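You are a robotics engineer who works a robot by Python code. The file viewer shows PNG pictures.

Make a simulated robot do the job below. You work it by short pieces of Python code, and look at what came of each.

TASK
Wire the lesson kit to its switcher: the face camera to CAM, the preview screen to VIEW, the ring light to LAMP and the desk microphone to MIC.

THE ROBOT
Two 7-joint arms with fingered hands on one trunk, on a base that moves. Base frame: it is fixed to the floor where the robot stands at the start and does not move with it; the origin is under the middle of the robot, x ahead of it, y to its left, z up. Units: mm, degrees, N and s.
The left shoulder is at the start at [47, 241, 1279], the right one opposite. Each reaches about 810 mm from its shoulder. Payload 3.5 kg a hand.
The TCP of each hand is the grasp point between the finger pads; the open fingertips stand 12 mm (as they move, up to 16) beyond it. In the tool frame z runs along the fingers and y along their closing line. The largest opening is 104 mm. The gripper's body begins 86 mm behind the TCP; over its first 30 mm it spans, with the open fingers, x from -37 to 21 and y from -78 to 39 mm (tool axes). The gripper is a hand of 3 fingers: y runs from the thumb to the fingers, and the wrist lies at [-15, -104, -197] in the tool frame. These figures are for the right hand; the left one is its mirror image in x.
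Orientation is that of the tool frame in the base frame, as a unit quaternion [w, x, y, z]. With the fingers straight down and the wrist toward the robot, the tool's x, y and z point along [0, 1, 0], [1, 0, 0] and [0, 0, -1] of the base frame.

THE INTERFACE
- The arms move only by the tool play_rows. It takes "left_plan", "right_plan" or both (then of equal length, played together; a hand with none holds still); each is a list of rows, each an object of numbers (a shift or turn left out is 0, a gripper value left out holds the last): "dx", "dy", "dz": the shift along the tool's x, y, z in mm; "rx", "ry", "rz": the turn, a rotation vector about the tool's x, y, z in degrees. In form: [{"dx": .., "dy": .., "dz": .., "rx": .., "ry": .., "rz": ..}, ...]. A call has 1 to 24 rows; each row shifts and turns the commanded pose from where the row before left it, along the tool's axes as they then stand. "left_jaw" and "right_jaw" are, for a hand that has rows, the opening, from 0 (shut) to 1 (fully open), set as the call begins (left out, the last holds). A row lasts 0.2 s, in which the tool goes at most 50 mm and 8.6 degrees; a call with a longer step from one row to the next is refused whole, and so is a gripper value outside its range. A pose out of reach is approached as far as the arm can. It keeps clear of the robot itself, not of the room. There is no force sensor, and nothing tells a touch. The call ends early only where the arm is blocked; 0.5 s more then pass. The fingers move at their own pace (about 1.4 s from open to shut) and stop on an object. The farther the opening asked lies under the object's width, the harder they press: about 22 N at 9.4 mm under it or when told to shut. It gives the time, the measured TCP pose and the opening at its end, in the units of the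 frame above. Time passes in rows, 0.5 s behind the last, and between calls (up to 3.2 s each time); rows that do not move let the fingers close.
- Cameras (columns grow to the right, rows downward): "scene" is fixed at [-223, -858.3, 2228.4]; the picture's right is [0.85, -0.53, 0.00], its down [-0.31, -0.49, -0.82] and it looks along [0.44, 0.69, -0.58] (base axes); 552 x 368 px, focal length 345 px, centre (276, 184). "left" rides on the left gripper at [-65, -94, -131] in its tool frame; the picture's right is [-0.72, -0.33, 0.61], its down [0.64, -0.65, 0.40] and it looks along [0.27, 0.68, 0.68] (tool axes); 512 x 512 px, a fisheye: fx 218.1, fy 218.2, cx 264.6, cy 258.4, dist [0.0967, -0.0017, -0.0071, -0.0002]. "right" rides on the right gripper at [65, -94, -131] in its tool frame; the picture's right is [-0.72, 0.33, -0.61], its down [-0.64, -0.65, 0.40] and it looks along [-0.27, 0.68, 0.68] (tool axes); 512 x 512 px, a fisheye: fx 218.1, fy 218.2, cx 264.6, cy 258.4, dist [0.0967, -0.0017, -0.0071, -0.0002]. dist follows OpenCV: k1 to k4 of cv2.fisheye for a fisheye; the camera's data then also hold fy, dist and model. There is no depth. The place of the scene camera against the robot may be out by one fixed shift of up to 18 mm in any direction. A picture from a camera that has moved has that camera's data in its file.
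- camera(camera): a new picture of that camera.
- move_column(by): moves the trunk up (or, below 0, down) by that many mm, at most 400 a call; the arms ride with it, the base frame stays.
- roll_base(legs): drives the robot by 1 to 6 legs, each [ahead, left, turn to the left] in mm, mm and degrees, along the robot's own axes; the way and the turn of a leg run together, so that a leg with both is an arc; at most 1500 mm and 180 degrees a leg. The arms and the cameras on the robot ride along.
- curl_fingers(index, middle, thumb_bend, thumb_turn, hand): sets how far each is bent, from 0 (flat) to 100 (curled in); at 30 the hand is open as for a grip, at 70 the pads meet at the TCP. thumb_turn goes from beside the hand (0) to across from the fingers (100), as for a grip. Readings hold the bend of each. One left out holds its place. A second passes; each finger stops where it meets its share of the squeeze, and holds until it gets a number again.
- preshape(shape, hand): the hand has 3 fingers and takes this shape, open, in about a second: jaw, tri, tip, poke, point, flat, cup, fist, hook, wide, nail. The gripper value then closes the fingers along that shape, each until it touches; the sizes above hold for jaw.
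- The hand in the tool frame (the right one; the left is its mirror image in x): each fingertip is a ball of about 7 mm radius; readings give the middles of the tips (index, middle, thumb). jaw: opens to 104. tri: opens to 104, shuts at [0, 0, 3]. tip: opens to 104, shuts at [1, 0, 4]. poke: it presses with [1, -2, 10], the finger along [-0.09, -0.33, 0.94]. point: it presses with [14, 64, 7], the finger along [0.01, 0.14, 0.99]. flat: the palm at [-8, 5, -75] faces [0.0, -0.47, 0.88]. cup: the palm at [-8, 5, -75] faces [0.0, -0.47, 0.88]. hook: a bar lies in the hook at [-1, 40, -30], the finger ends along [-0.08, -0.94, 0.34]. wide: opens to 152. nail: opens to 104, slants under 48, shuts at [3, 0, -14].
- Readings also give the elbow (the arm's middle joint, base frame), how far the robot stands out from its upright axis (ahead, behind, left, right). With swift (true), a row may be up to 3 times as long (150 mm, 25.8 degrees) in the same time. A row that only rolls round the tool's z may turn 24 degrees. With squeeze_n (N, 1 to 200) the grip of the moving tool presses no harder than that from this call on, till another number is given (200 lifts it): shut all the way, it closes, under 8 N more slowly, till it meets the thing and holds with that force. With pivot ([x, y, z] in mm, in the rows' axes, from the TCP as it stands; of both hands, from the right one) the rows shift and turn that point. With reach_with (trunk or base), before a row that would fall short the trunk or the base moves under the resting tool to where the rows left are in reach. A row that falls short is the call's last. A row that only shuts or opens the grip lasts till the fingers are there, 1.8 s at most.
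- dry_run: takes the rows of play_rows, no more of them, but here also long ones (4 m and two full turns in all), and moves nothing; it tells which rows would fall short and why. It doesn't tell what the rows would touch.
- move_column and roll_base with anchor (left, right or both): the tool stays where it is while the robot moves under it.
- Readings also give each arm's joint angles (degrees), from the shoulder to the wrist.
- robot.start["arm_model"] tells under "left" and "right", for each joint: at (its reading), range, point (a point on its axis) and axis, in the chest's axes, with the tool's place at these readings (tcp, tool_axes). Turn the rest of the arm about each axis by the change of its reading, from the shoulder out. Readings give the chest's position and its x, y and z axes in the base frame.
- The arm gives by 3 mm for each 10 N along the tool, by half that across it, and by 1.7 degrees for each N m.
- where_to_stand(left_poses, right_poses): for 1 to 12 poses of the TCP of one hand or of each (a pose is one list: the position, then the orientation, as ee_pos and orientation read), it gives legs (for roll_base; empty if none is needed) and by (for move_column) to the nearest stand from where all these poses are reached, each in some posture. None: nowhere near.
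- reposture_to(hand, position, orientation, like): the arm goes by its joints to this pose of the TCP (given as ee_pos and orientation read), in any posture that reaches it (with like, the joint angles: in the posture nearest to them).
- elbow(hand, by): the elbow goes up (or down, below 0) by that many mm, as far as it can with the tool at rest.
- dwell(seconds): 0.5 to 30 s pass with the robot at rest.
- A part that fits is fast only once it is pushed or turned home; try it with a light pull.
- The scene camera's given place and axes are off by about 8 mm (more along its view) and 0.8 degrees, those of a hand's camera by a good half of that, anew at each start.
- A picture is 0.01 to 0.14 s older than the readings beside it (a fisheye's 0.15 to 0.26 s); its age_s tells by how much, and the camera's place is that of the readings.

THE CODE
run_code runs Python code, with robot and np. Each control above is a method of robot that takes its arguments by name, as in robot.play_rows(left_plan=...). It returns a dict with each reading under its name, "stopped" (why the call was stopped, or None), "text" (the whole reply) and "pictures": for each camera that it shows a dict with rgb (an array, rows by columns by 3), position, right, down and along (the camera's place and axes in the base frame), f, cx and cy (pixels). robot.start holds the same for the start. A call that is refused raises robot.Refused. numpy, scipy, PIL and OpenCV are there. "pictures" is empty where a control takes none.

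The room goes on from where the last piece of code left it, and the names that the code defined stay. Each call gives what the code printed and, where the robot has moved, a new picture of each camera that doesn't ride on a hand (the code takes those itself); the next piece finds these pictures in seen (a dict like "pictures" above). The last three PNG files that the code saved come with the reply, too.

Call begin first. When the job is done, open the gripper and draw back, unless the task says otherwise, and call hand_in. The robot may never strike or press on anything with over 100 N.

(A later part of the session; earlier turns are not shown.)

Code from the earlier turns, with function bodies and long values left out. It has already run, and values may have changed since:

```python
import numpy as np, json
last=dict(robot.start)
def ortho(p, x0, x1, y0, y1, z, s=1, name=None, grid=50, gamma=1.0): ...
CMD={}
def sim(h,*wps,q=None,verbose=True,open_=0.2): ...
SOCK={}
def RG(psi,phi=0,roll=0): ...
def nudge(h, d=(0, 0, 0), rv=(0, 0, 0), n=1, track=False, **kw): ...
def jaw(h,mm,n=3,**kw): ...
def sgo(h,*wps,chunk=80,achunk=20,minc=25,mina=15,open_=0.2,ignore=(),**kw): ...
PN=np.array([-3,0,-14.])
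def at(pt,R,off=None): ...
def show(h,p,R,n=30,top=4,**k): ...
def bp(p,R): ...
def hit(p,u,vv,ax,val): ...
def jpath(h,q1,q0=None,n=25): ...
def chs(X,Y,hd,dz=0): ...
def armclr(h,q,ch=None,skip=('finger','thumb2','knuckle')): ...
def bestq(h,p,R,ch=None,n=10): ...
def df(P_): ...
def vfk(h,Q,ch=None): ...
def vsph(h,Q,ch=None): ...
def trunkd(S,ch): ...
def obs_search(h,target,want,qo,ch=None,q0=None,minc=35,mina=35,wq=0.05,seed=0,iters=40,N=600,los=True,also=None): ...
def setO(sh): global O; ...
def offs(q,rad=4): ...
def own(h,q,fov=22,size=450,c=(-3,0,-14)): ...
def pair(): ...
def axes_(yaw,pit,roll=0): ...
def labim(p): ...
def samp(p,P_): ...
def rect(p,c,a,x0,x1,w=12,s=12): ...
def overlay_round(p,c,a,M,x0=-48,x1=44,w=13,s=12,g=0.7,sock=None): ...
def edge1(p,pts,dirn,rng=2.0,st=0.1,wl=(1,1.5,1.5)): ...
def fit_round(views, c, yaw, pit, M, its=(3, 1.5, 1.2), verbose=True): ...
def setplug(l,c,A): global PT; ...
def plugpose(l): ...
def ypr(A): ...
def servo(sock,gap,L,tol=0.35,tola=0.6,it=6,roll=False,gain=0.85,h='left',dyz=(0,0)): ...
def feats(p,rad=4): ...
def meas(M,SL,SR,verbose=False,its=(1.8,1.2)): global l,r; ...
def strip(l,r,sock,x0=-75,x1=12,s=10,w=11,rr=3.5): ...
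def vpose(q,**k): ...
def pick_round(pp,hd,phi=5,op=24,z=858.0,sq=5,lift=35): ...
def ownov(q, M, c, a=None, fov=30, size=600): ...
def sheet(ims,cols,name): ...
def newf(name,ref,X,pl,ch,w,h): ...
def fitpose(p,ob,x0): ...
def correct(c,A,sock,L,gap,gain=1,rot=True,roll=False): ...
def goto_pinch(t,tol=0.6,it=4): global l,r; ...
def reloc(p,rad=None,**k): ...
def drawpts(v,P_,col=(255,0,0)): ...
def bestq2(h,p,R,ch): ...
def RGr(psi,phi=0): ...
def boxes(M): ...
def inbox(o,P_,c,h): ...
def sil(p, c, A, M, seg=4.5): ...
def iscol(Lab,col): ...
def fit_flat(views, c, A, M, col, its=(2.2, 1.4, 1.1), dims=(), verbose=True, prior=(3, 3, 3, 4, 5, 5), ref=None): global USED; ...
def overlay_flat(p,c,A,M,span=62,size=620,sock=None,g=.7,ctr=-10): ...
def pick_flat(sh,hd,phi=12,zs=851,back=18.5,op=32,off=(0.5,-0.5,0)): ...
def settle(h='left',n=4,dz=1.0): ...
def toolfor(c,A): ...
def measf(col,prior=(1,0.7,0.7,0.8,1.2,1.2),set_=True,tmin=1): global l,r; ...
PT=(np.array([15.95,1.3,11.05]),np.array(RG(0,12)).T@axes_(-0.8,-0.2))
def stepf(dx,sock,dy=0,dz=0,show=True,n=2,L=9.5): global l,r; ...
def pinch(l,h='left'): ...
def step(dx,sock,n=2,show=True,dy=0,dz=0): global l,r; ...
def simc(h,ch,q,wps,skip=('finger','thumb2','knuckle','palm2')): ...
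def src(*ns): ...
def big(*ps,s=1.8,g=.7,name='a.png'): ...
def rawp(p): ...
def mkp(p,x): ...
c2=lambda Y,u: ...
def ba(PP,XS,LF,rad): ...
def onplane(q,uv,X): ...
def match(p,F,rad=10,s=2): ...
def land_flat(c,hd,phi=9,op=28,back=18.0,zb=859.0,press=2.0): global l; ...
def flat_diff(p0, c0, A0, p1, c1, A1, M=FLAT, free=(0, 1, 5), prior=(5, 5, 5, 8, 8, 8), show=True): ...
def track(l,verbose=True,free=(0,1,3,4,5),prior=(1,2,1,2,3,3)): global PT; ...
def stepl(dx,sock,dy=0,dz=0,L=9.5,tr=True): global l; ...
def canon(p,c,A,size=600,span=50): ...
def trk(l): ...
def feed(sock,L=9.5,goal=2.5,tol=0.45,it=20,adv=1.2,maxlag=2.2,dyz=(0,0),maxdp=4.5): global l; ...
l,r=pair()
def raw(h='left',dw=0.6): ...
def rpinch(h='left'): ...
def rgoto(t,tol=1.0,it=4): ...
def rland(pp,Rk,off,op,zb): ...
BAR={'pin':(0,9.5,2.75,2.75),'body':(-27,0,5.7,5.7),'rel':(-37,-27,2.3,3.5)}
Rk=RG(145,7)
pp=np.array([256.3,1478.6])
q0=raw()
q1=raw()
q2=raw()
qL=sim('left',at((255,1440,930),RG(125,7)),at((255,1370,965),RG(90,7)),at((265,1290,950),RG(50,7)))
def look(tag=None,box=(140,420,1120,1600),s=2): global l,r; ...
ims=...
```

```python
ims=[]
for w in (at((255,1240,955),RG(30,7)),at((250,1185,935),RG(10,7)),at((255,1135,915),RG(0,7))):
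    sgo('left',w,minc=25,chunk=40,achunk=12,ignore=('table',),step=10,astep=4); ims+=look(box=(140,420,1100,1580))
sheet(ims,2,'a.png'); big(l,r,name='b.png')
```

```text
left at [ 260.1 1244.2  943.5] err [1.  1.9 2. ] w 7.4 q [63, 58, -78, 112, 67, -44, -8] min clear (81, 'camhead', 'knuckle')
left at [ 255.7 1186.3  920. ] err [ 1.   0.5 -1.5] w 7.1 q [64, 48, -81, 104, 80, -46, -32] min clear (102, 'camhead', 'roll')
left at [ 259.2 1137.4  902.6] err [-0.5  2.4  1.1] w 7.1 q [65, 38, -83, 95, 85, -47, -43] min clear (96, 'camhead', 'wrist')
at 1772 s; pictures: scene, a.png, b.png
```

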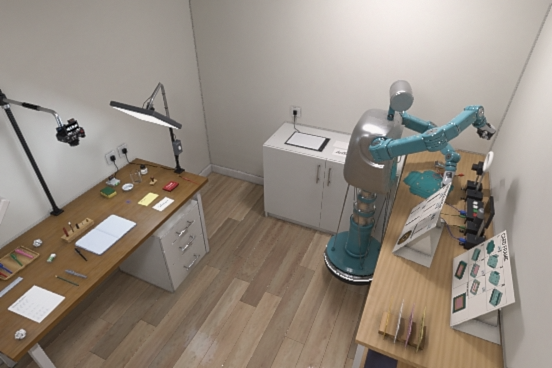

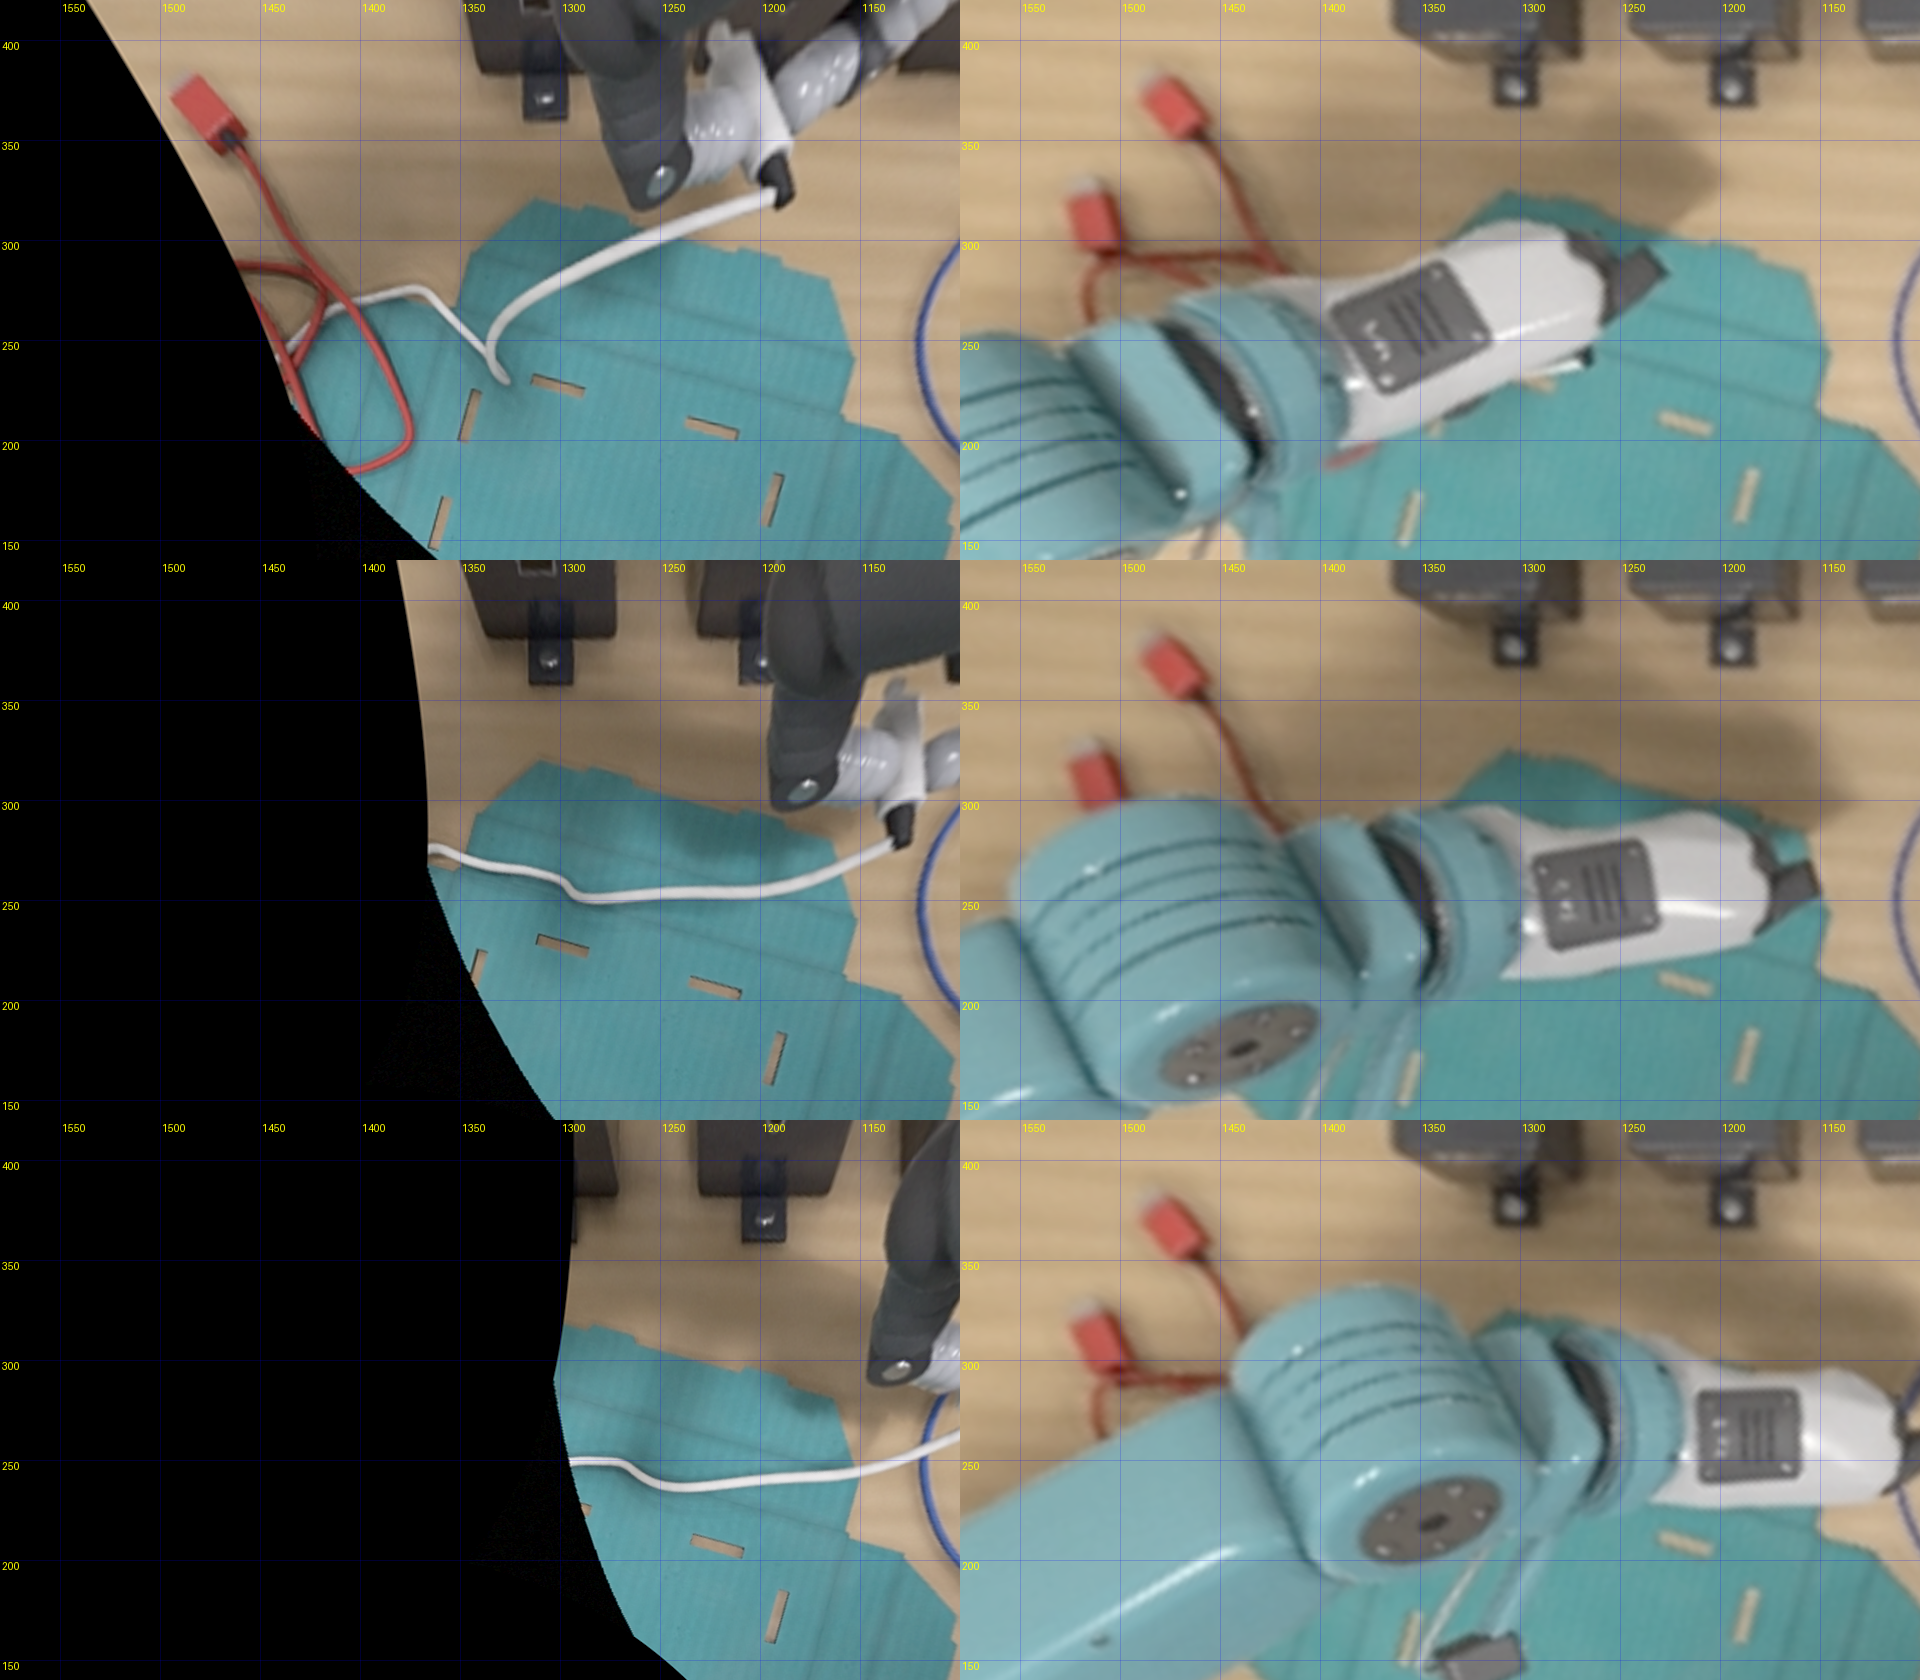

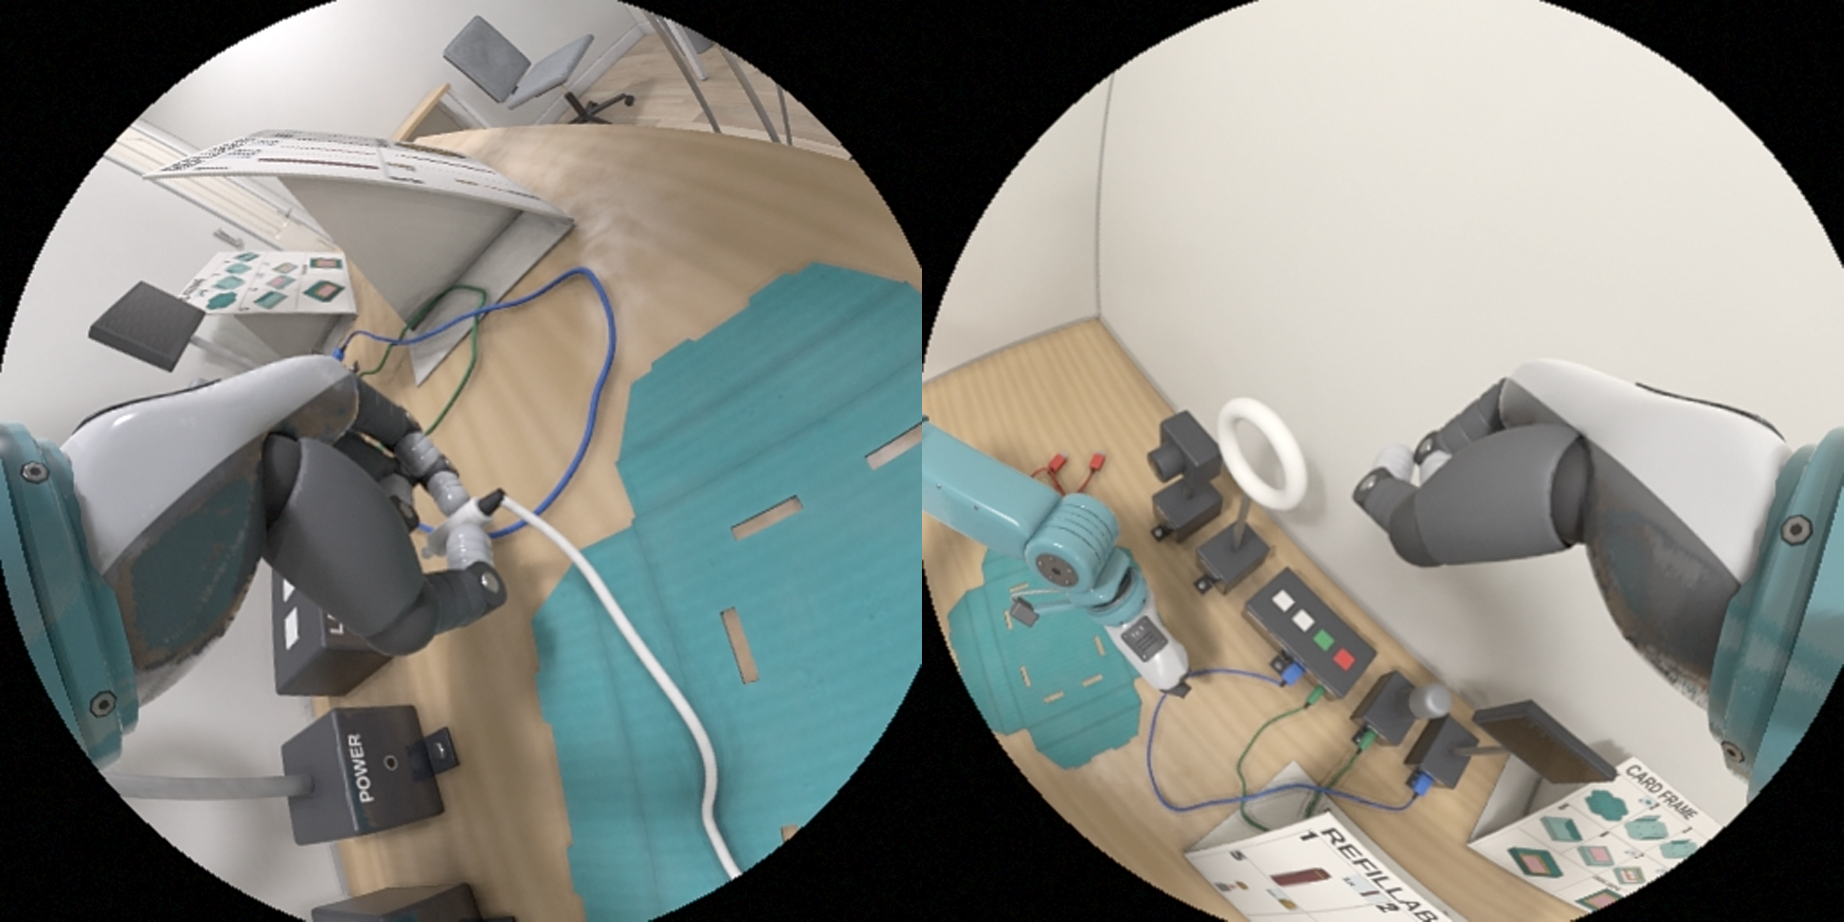

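```python
sock=SOCK['LAMP']
qL=sim('left',at((300,1115,905),RG(0,7)),at((335,1097,885),RG(0,7)),at(sock-(18,0,0),RG(0,7)))
res=[]
for seed,want in enumerate([(350,950,1060),(380,950,1080),(320,960,1050),(340,980,1100)]):
    res.append(obs_search('right',sock+(-15,0,0),want,qL,minc=32,mina=35,seed=seed,wq=0.06,also=(391,1196,890)))
```

```text
[ 304.7 1115.   891.5] ok q [66, 29, -82, 80, 90, -49, -52] margin 52 clear (51, 'table', 'finger') arms (260, 'wrist', 'finger')
[ 339.7 1097.   871.5] ok q [66, 19, -80, 63, 95, -50, -62] margin 42 clear (31, 'table', 'finger') arms (263, 'wrist', 'finger')
[ 377.  1097.3  867.6] ok q [67, 10, -77, 43, 100, -54, -75] margin 33 clear (-5, 'boxes', 'finger') arms (265, 'fore', 'finger')
[88, 14, -108, 53, 87, -29, -15] {'cam': array([ 350.,  950., 1060.]), 'dist': 233, 'clear': 32, 'arms': 119, 'margin': 37, 'off': 48, 'mask': 81, 'J': 13} tcp [486. 968. 963.] z [0.29, -0.18, -0.94]
[86, 11, -95, 53, 100, -28, -85] {'cam': array([ 380.,  950., 1080.]), 'dist': 248, 'clear': 32, 'arms': 67, 'margin': 34, 'off': 46, 'mask': 92, 'J': 16} tcp [ 501. 1055. 1029.] z [0.76, 0.03, -0.65]
[99, 13, -129, 68, 63, -24, 28] {'cam': array([ 320.,  960., 1050.]), 'dist': 225, 'clear': 32, 'arms': 105, 'margin': 18, 'off': 46, 'mask': 88, 'J': 11} tcp [462. 959. 960.] z [0.32, -0.26, -0.91]
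[90, 19, -105, 64, 77, -42, 29] {'cam': array([ 340.,  980., 1100.]), 'dist': 251, 'clear': 32, 'arms': 103, 'margin': 42, 'off': 44, 'mask': 92, 'J': 8} tcp [442. 959. 968.] z [-0.04, -0.02, -1.0]
at 1772 s; pictures: none, as the robot has not moved
```

```python
qO,PO,RO=res[3]
w=[(np.array([380,980,1260.]),RO),(PO+(-10,0,130),RO),(PO+(0,0,10),RO)]
sim('right',*w)
sgo('right',*w,chunk=50,minc=25)
sgo('left',at((300,1115,905),RG(0,7)),at((345,1097,886),RG(0,7)),minc=20,chunk=30,ignore=('table','boxes'),step=10)
l,r=pair(); print(l['nf'],r['nf'],l['shift'],r['shift']); big(l,r); print(pinch(l))
```

```text
[ 380.  980. 1260.] ok q [123, 23, -100, 76, 98, -68, 31] margin 46 clear (118, 'wall', 'knuckle') arms (276, 'wrist', 'finger')
[ 432.4  959.4 1098. ] ok q [106, 23, -107, 72, 88, -51, 29] margin 40 clear (65, 'wall', 'knuckle') arms (234, 'roll', 'cam')
[442.4 959.4 978. ] ok q [94, 19, -111, 64, 82, -40, 30] margin 36 clear (38, 'mic', 'thumb') arms (170, 'palm2', 'cam')
right at [445.  959.3 976.7] err [ 2.6 -0.1 -1.3] w 0.0 q [92, 19, -108, 63, 81, -41, 28] min clear (36, 'mic', 'thumb')
left at [ 351.6 1098.3  872.2] err [ 1.9  1.3 -0.3] w 7.1 q [65, 17, -78, 58, 95, -52, -65] min clear (46, 'stalks', 'wrist')
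3 4 [ 1.2 -1.5  0.3  0.1 -0.  -0.1] [ 0.2 -1.9  1.2 -0.1 -0.   0.2]
[ 346.6 1099.4  887.2]
at 1786 s; pictures: scene, a.png
```

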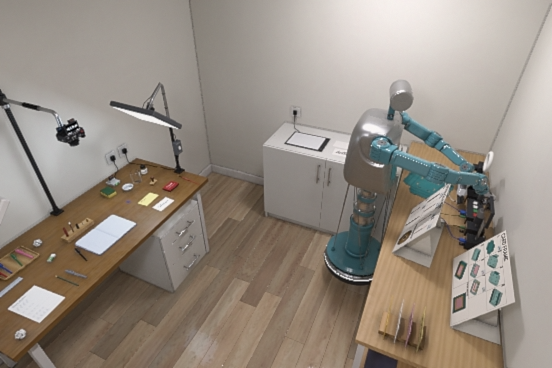

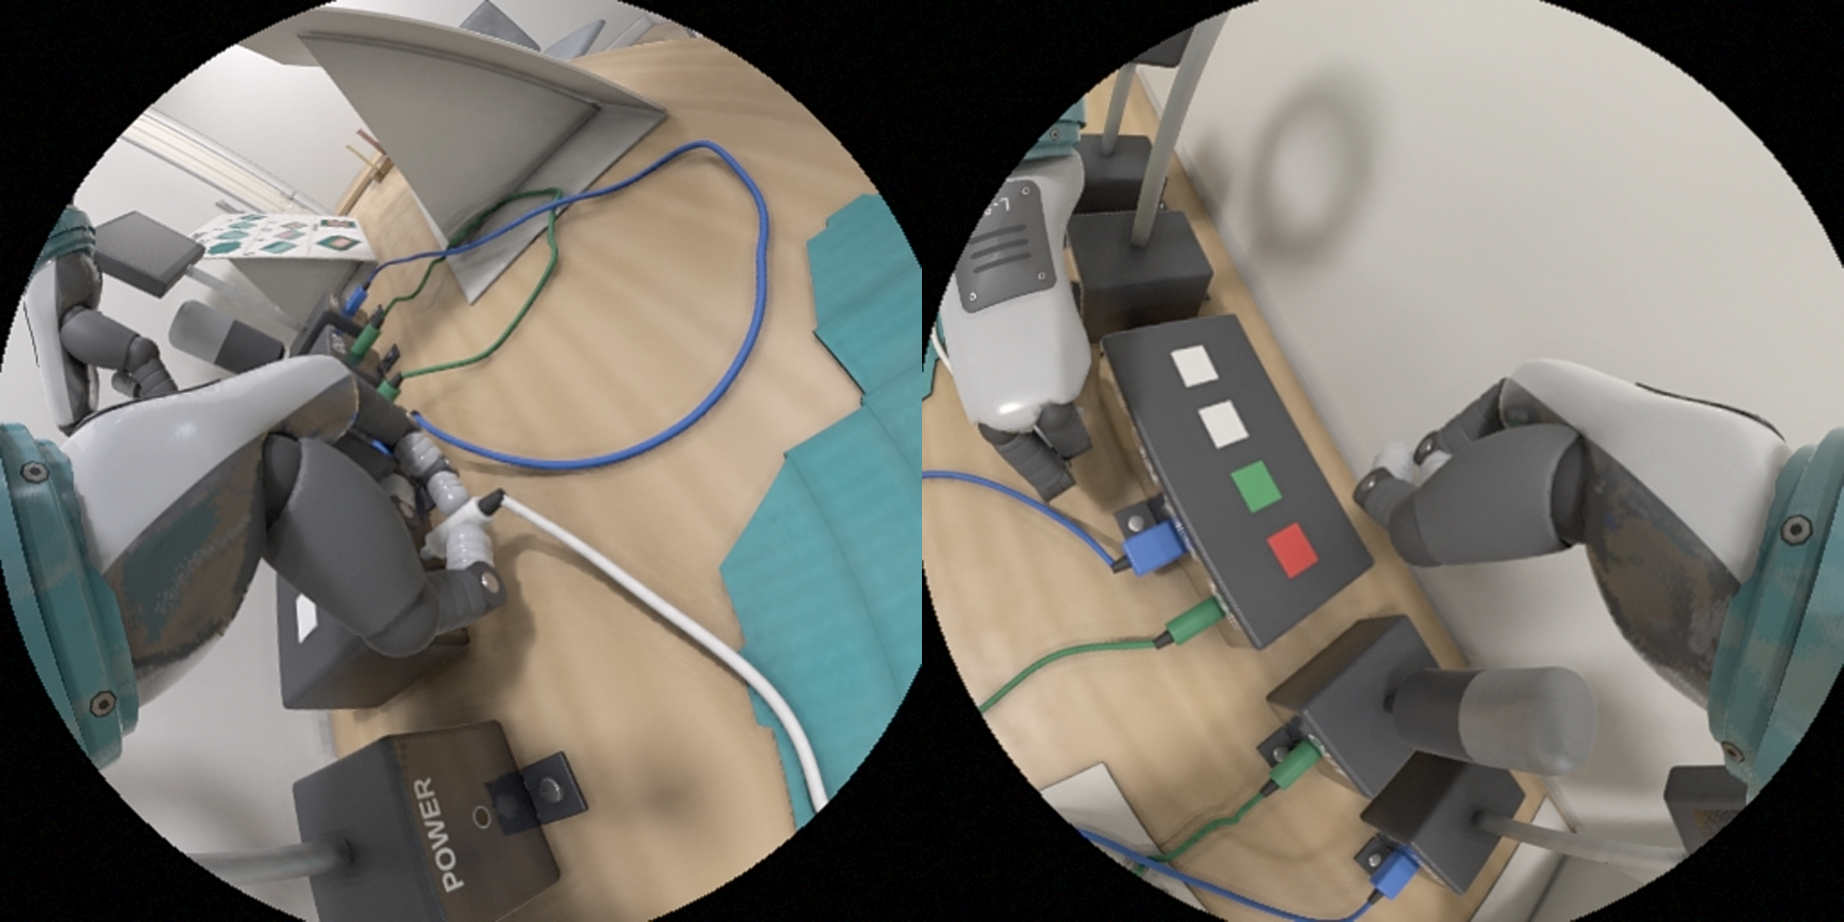

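```python
print(last['left_fingertips'],[k for k in last if k.startswith('left')])
sgo('left',at((285,1110,915),RG(0,7)),minc=20,chunk=40,ignore=('table','boxes'),step=10)
l,r=pair(); print(l['nf'],r['nf']); pc=pinch(l); c0=pc+(16.5,0,0)
sheet([overlay_round(p,c0,np.array([1.,0,0]),BAR,x0=-48,x1=22,w=16) for p in (l,r)],2,'a.png'); big(l,r,name='b.png')
```

```text
[[-4.1, 10.0, -14.1], [10.2, -2.5, -56.9], [-2.7, -13.2, -14.3]] ['left_ee_pos', 'left_orientation', 'left_width', 'left_shape', 'left_bend', 'left_fingertips', 'left_joint angles', 'left_elbow', "left joints allow a turn about the tool's z of", 'left hand out of reach, approached as far as the arm can']
left at [ 292.4 1111.6  902.4] err [2.7 1.6 0.9] w 7.1 q [67, 30, -83, 85, 88, -48, -46] min clear (64, 'camhead', 'wrist')
4 4
at 1789 s; pictures: scene, a.png, b.png
```

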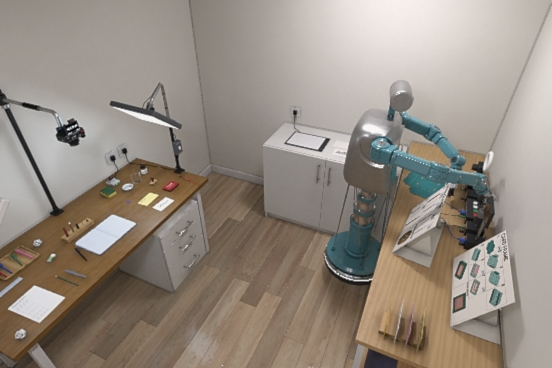

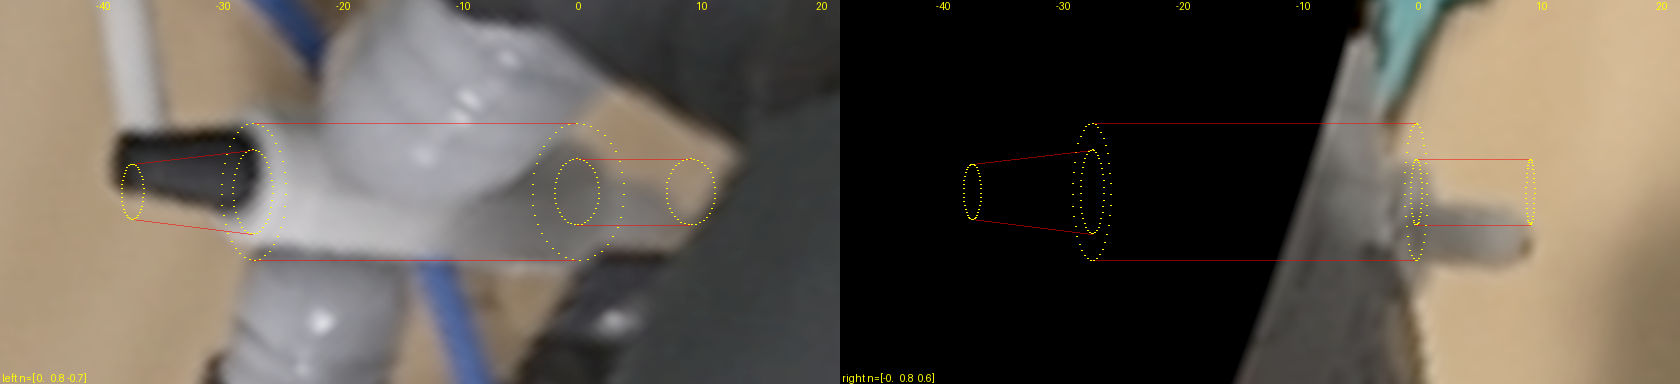

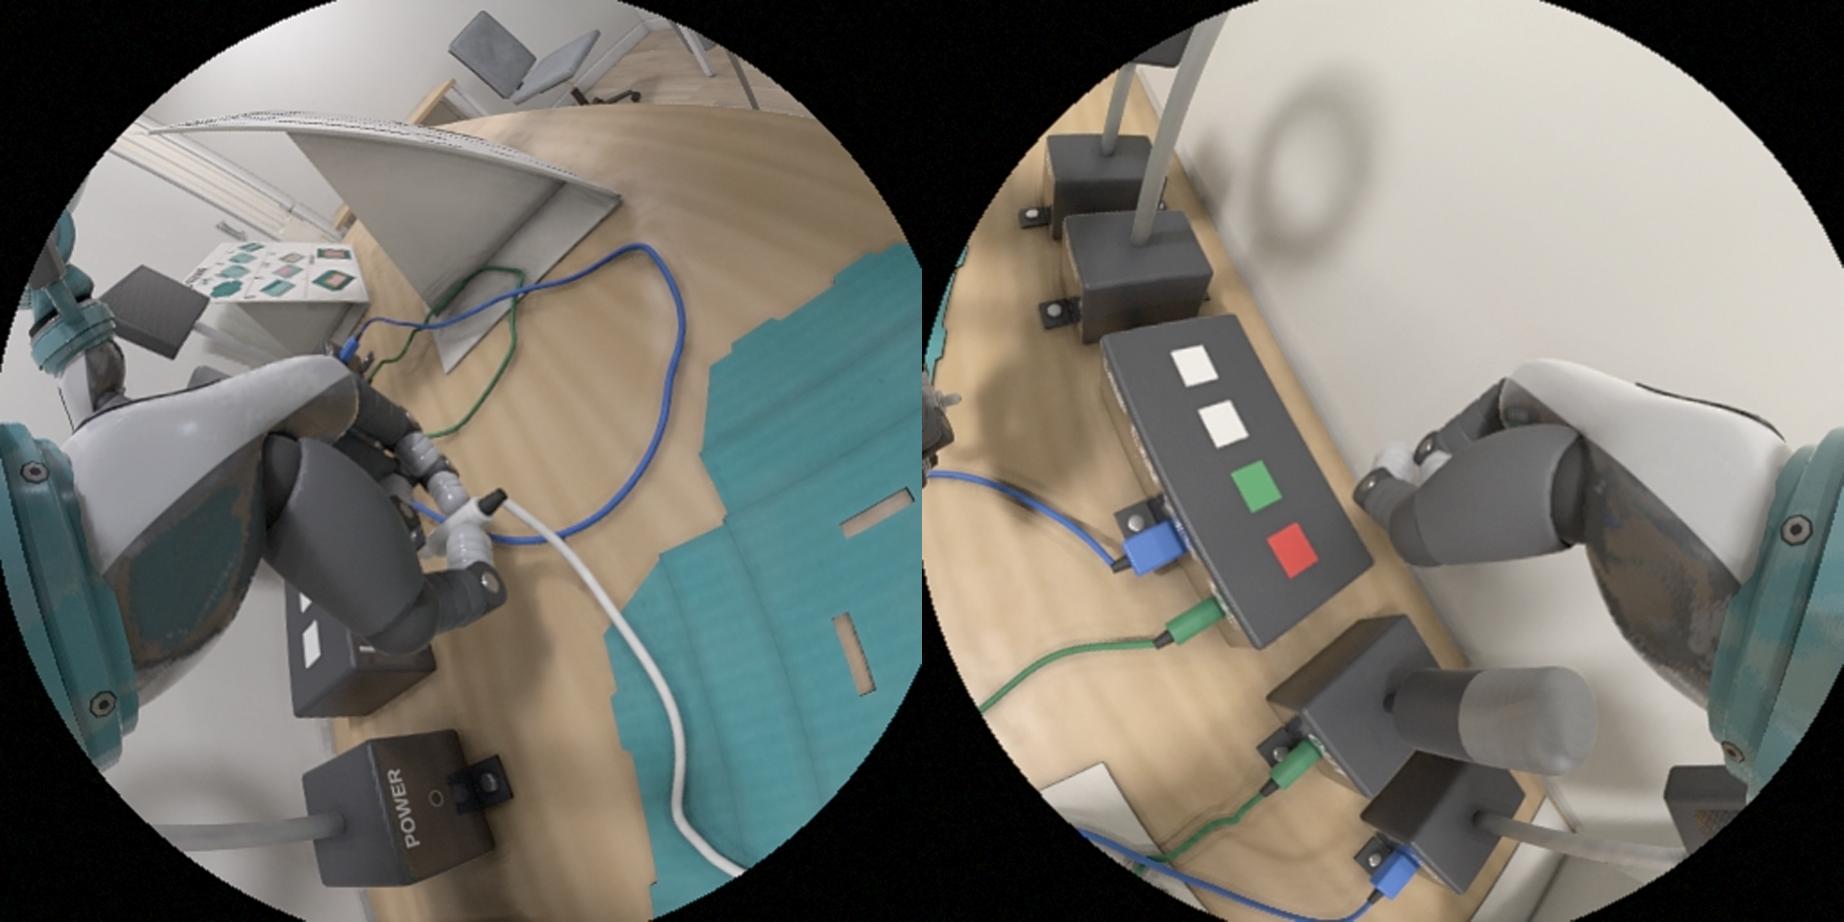

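```python
qL=sim('left',at(sock-(20,0,0),RG(7,7)))
res=[]
for seed,want in enumerate([(410,965,1070),(420,975,1090),(400,950,1050),(430,990,1110)]):
    res.append(obs_search('right',(345,1097,885),want,qL,minc=30,mina=35,seed=seed,wq=0.08,also=(434,1030,912)))
```

```text
[ 375.  1097.9  867.6] ok q [66, 14, -79, 51, 95, -48, -62] margin 37 clear (-6, 'boxes', 'finger') arms (126, 'knuckle', 'finger')
[92, 16, -117, 59, 109, -71, 103] {'cam': array([ 410.,  965., 1070.]), 'dist': 236, 'clear': 30, 'arms': 103, 'margin': 30, 'off': 48, 'mask': 81, 'J': 12} tcp [332. 942. 923.] z [-0.37, 0.54, -0.75]
[90, 16, -111, 58, 114, -66, 105] {'cam': array([ 420.,  975., 1090.]), 'dist': 250, 'clear': 30, 'arms': 52, 'margin': 36, 'off': 30, 'mask': 67, 'J': 12} tcp [342. 993. 942.] z [-0.3, 0.73, -0.62]
[91, 3, -117, 47, 129, -19, -119] {'cam': array([ 400.,  950., 1050.]), 'dist': 228, 'clear': 30, 'arms': 50, 'margin': 26, 'off': 47, 'mask': 68, 'J': 20} tcp [ 504. 1071.  996.] z [0.86, 0.09, -0.5]
[92, 13, -111, 55, 107, -70, 106] {'cam': array([ 430.,  990., 1110.]), 'dist': 263, 'clear': 30, 'arms': 59, 'margin': 36, 'off': 33, 'mask': 72, 'J': 12} tcp [365. 985. 955.] z [-0.27, 0.63, -0.73]
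at 1789 s; pictures: none, as the robot has not moved
```

```python
qO,PO,RO=res[3]; pR,RR0=CMD['right']
w=[(pR+(-10,5,70),RR0),(PO+(10,-5,80),RO),(PO+(0,-5,8),RO)]
sim('right',*w)
sgo('right',*w,chunk=50,achunk=12,minc=22)
sgo('left',at((325,1100,893),RG(6,7)),minc=20,chunk=40,ignore=('table','boxes'),step=10)
l,r=pair(); print(l['nf'],r['nf']); pc=pinch(l); c0=pc+(16.5,-2,0)
sheet([overlay_round(p,c0,np.array([1.,0,0]),BAR,x0=-48,x1=22,w=16) for p in (l,r)],2,'a.png'); big(l,r,name='b.png')
```

```text
[ 432.4  964.4 1048. ] ok q [102, 21, -109, 71, 84, -46, 32] margin 38 clear (53, 'mic', 'thumb2') arms (157, 'roll', 'cam')
[ 374.7  979.9 1034.9] ok q [99, 14, -107, 56, 109, -78, 106] margin 37 clear (33, 'mic', 'knuckle') arms (144, 'palm2', 'thumb2')
[364.7 979.9 962.9] ok q [92, 14, -110, 56, 106, -71, 106] margin 37 clear (27, 'mic', 'palm2') arms (106, 'knuckle', 'thumb2')
right at [367.2 978.7 963.2] err [ 2.5 -1.2  0.3] w 0.0 q [92, 14, -110, 56, 106, -71, 106] min clear (25, 'mic', 'palm2')
left at [ 330.7 1101.6  879.2] err [ 1.   1.1 -0.3] w 7.1 q [66, 24, -82, 72, 88, -46, -48] min clear (65, 'camhead', 'wrist')
3 4
at 1803 s; pictures: scene, a.png, b.png
```

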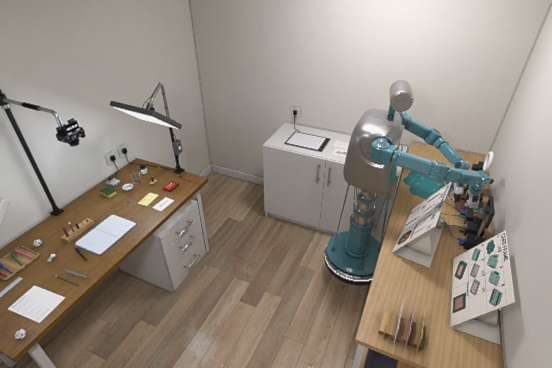

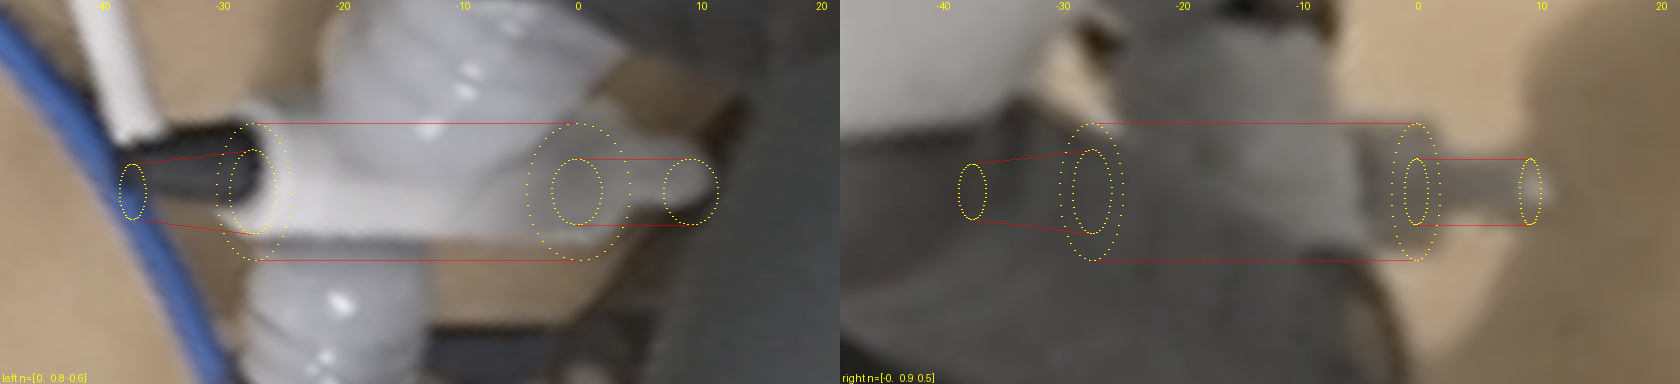

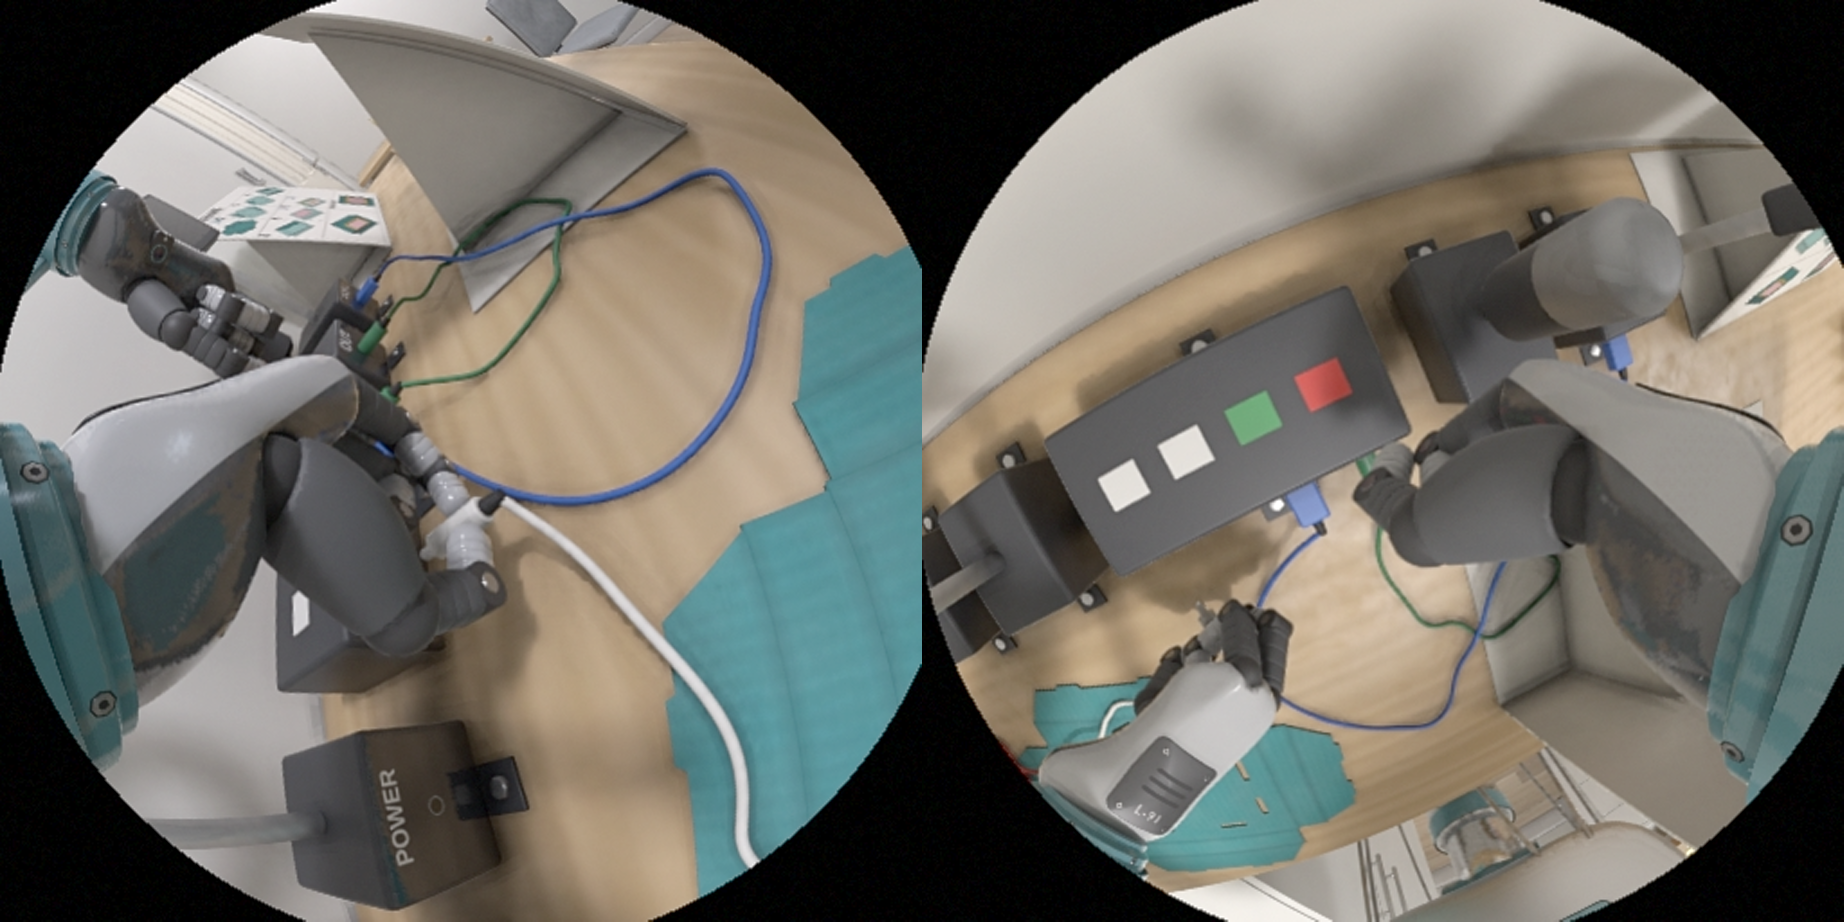

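```python
BAR={'pin':(0,9.5,2.75,2.75),'body':(-27,0,5.85,5.85),'rel':(-37,-27,2.5,3.6)}
SLb=[('body',-1,-11,-6),('body',-1,-6,-1),('body',-1,-26,-19),('body',-1,-19,-13),('body',1,-27,-25.5),('rel',1,-34,-31),('rel',-1,-34,-31),('pin',-1,6,8),('pin',1,6,8)]
SRb=[('pin',1,3,5.5),('pin',1,5.5,8),('pin',-1,3,5.5),('pin',-1,5.5,8),('body',1,-4.5,-0.5),('body',-1,-2.5,-0.3)]
c1,y1,p1=fit_round([(l,SLb),(r,SRb)],c0+(-0.3,1.2,-1.2),0,0,BAR,its=(1.8,1.3,1.1))
A1=axes_(y1,p1); setplug(l,c1,A1); print(PT[0],pinch(l)-c1)
sheet([overlay_round(p,c1,A1[:,0],BAR,x0=-48,x1=22,w=16) for p in (l,r)],2,'a.png')
```

```text
lbody-1@-11:0.02 lbody-1@-6:-0.30 lbody-1@-26:0.06 lbody-1@-19:0.08 lbody+1@-27:-0.54 lrel+1@-34:0.27 lrel-1@-34:-0.05 lpin-1@6:0.01 lpin+1@6:0.11 rpin+1@3:-0.12 rpin+1@5:0.16 rpin-1@3:0.34 rpin-1@5:-0.56 rbody+1@-4:-0.21 rbody-1@-2:0.20
shoulder [341.41, 1100.42, 892.15] yaw -0.45 pit 1.07 tip [350.91, 1100.35, 892.33] sd [1.5, 0.09, 0.13, 1.03, 1.32]
[ 12.2   1.2 -11. ] [-16.2   0.7   1.3]
at 1803 s; pictures: a.png
```

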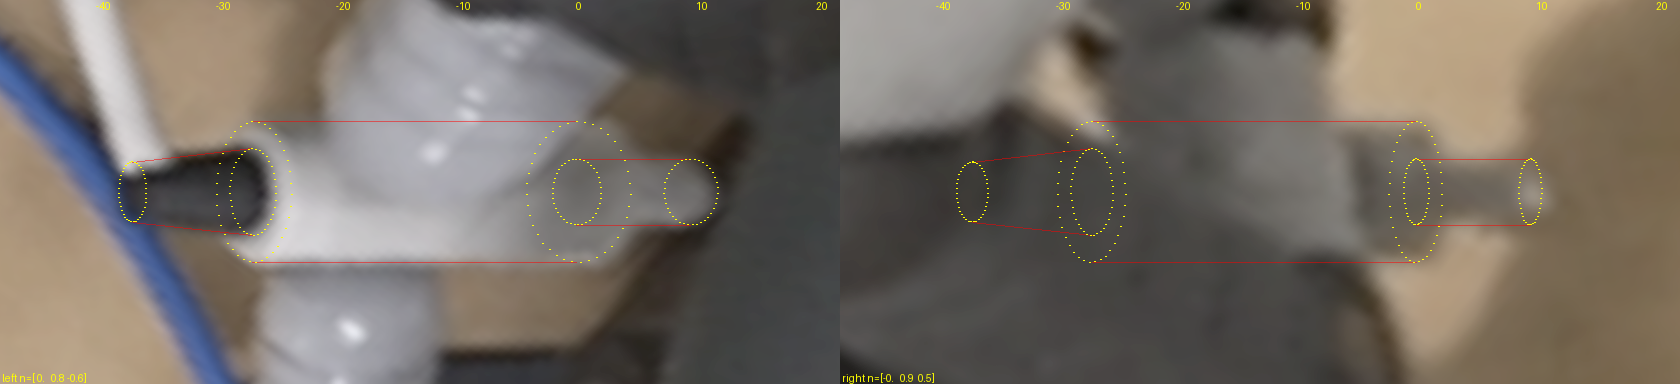

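```python
L=9.5
l=servo(sock,11,L,tol=0.6,tola=1.5,it=3)
c1,A1=meas(BAR,SLb,SRb,verbose=True); print(c1+A1[:,0]*L-sock,l['nf'],r['nf'],PT[0])
sheet([overlay_round(p,c1,A1[:,0],BAR,x0=-48,x1=30,w=16,s=11,sock=(sock,3)) for p in (l,r)],2,'a.png'); big(l,r,name='b.png')
```

```text
tip err [-28.41, 3.12, 11.23] ypr [-0.4, 1.1, 0.0]
  tip err [1.4, 1.75, 0.93] ypr [-0.1, 0.1, -0.0]
  tip err [0.24, 0.04, 0.03] ypr [0.0, 0.0, -0.1]
lbody-1@-11:0.04 lbody-1@-6:-0.04 lbody-1@-26:0.02 lbody-1@-19:0.04 lbody+1@-27:-0.61 lrel+1@-34:0.11 lrel-1@-34:0.03 lpin-1@6:-0.02 lpin+1@6:0.03 rpin+1@3:-0.01 rpin+1@5:-0.26 rpin-1@3:0.50 rpin-1@5:0.17 rbody+1@-4:0.05 rbody-1@-2:-0.06
shoulder [370.13, 1097.64, 881.71] yaw 2.79 pit 4.65 tip [379.59, 1098.1, 882.48] sd [1.5, 0.09, 0.14, 1.08, 1.4]
[-10.7   0.8   1.3] 3 4 [ 12.2   1.  -11.4]
at 1808 s; pictures: scene, a.png, b.png
```

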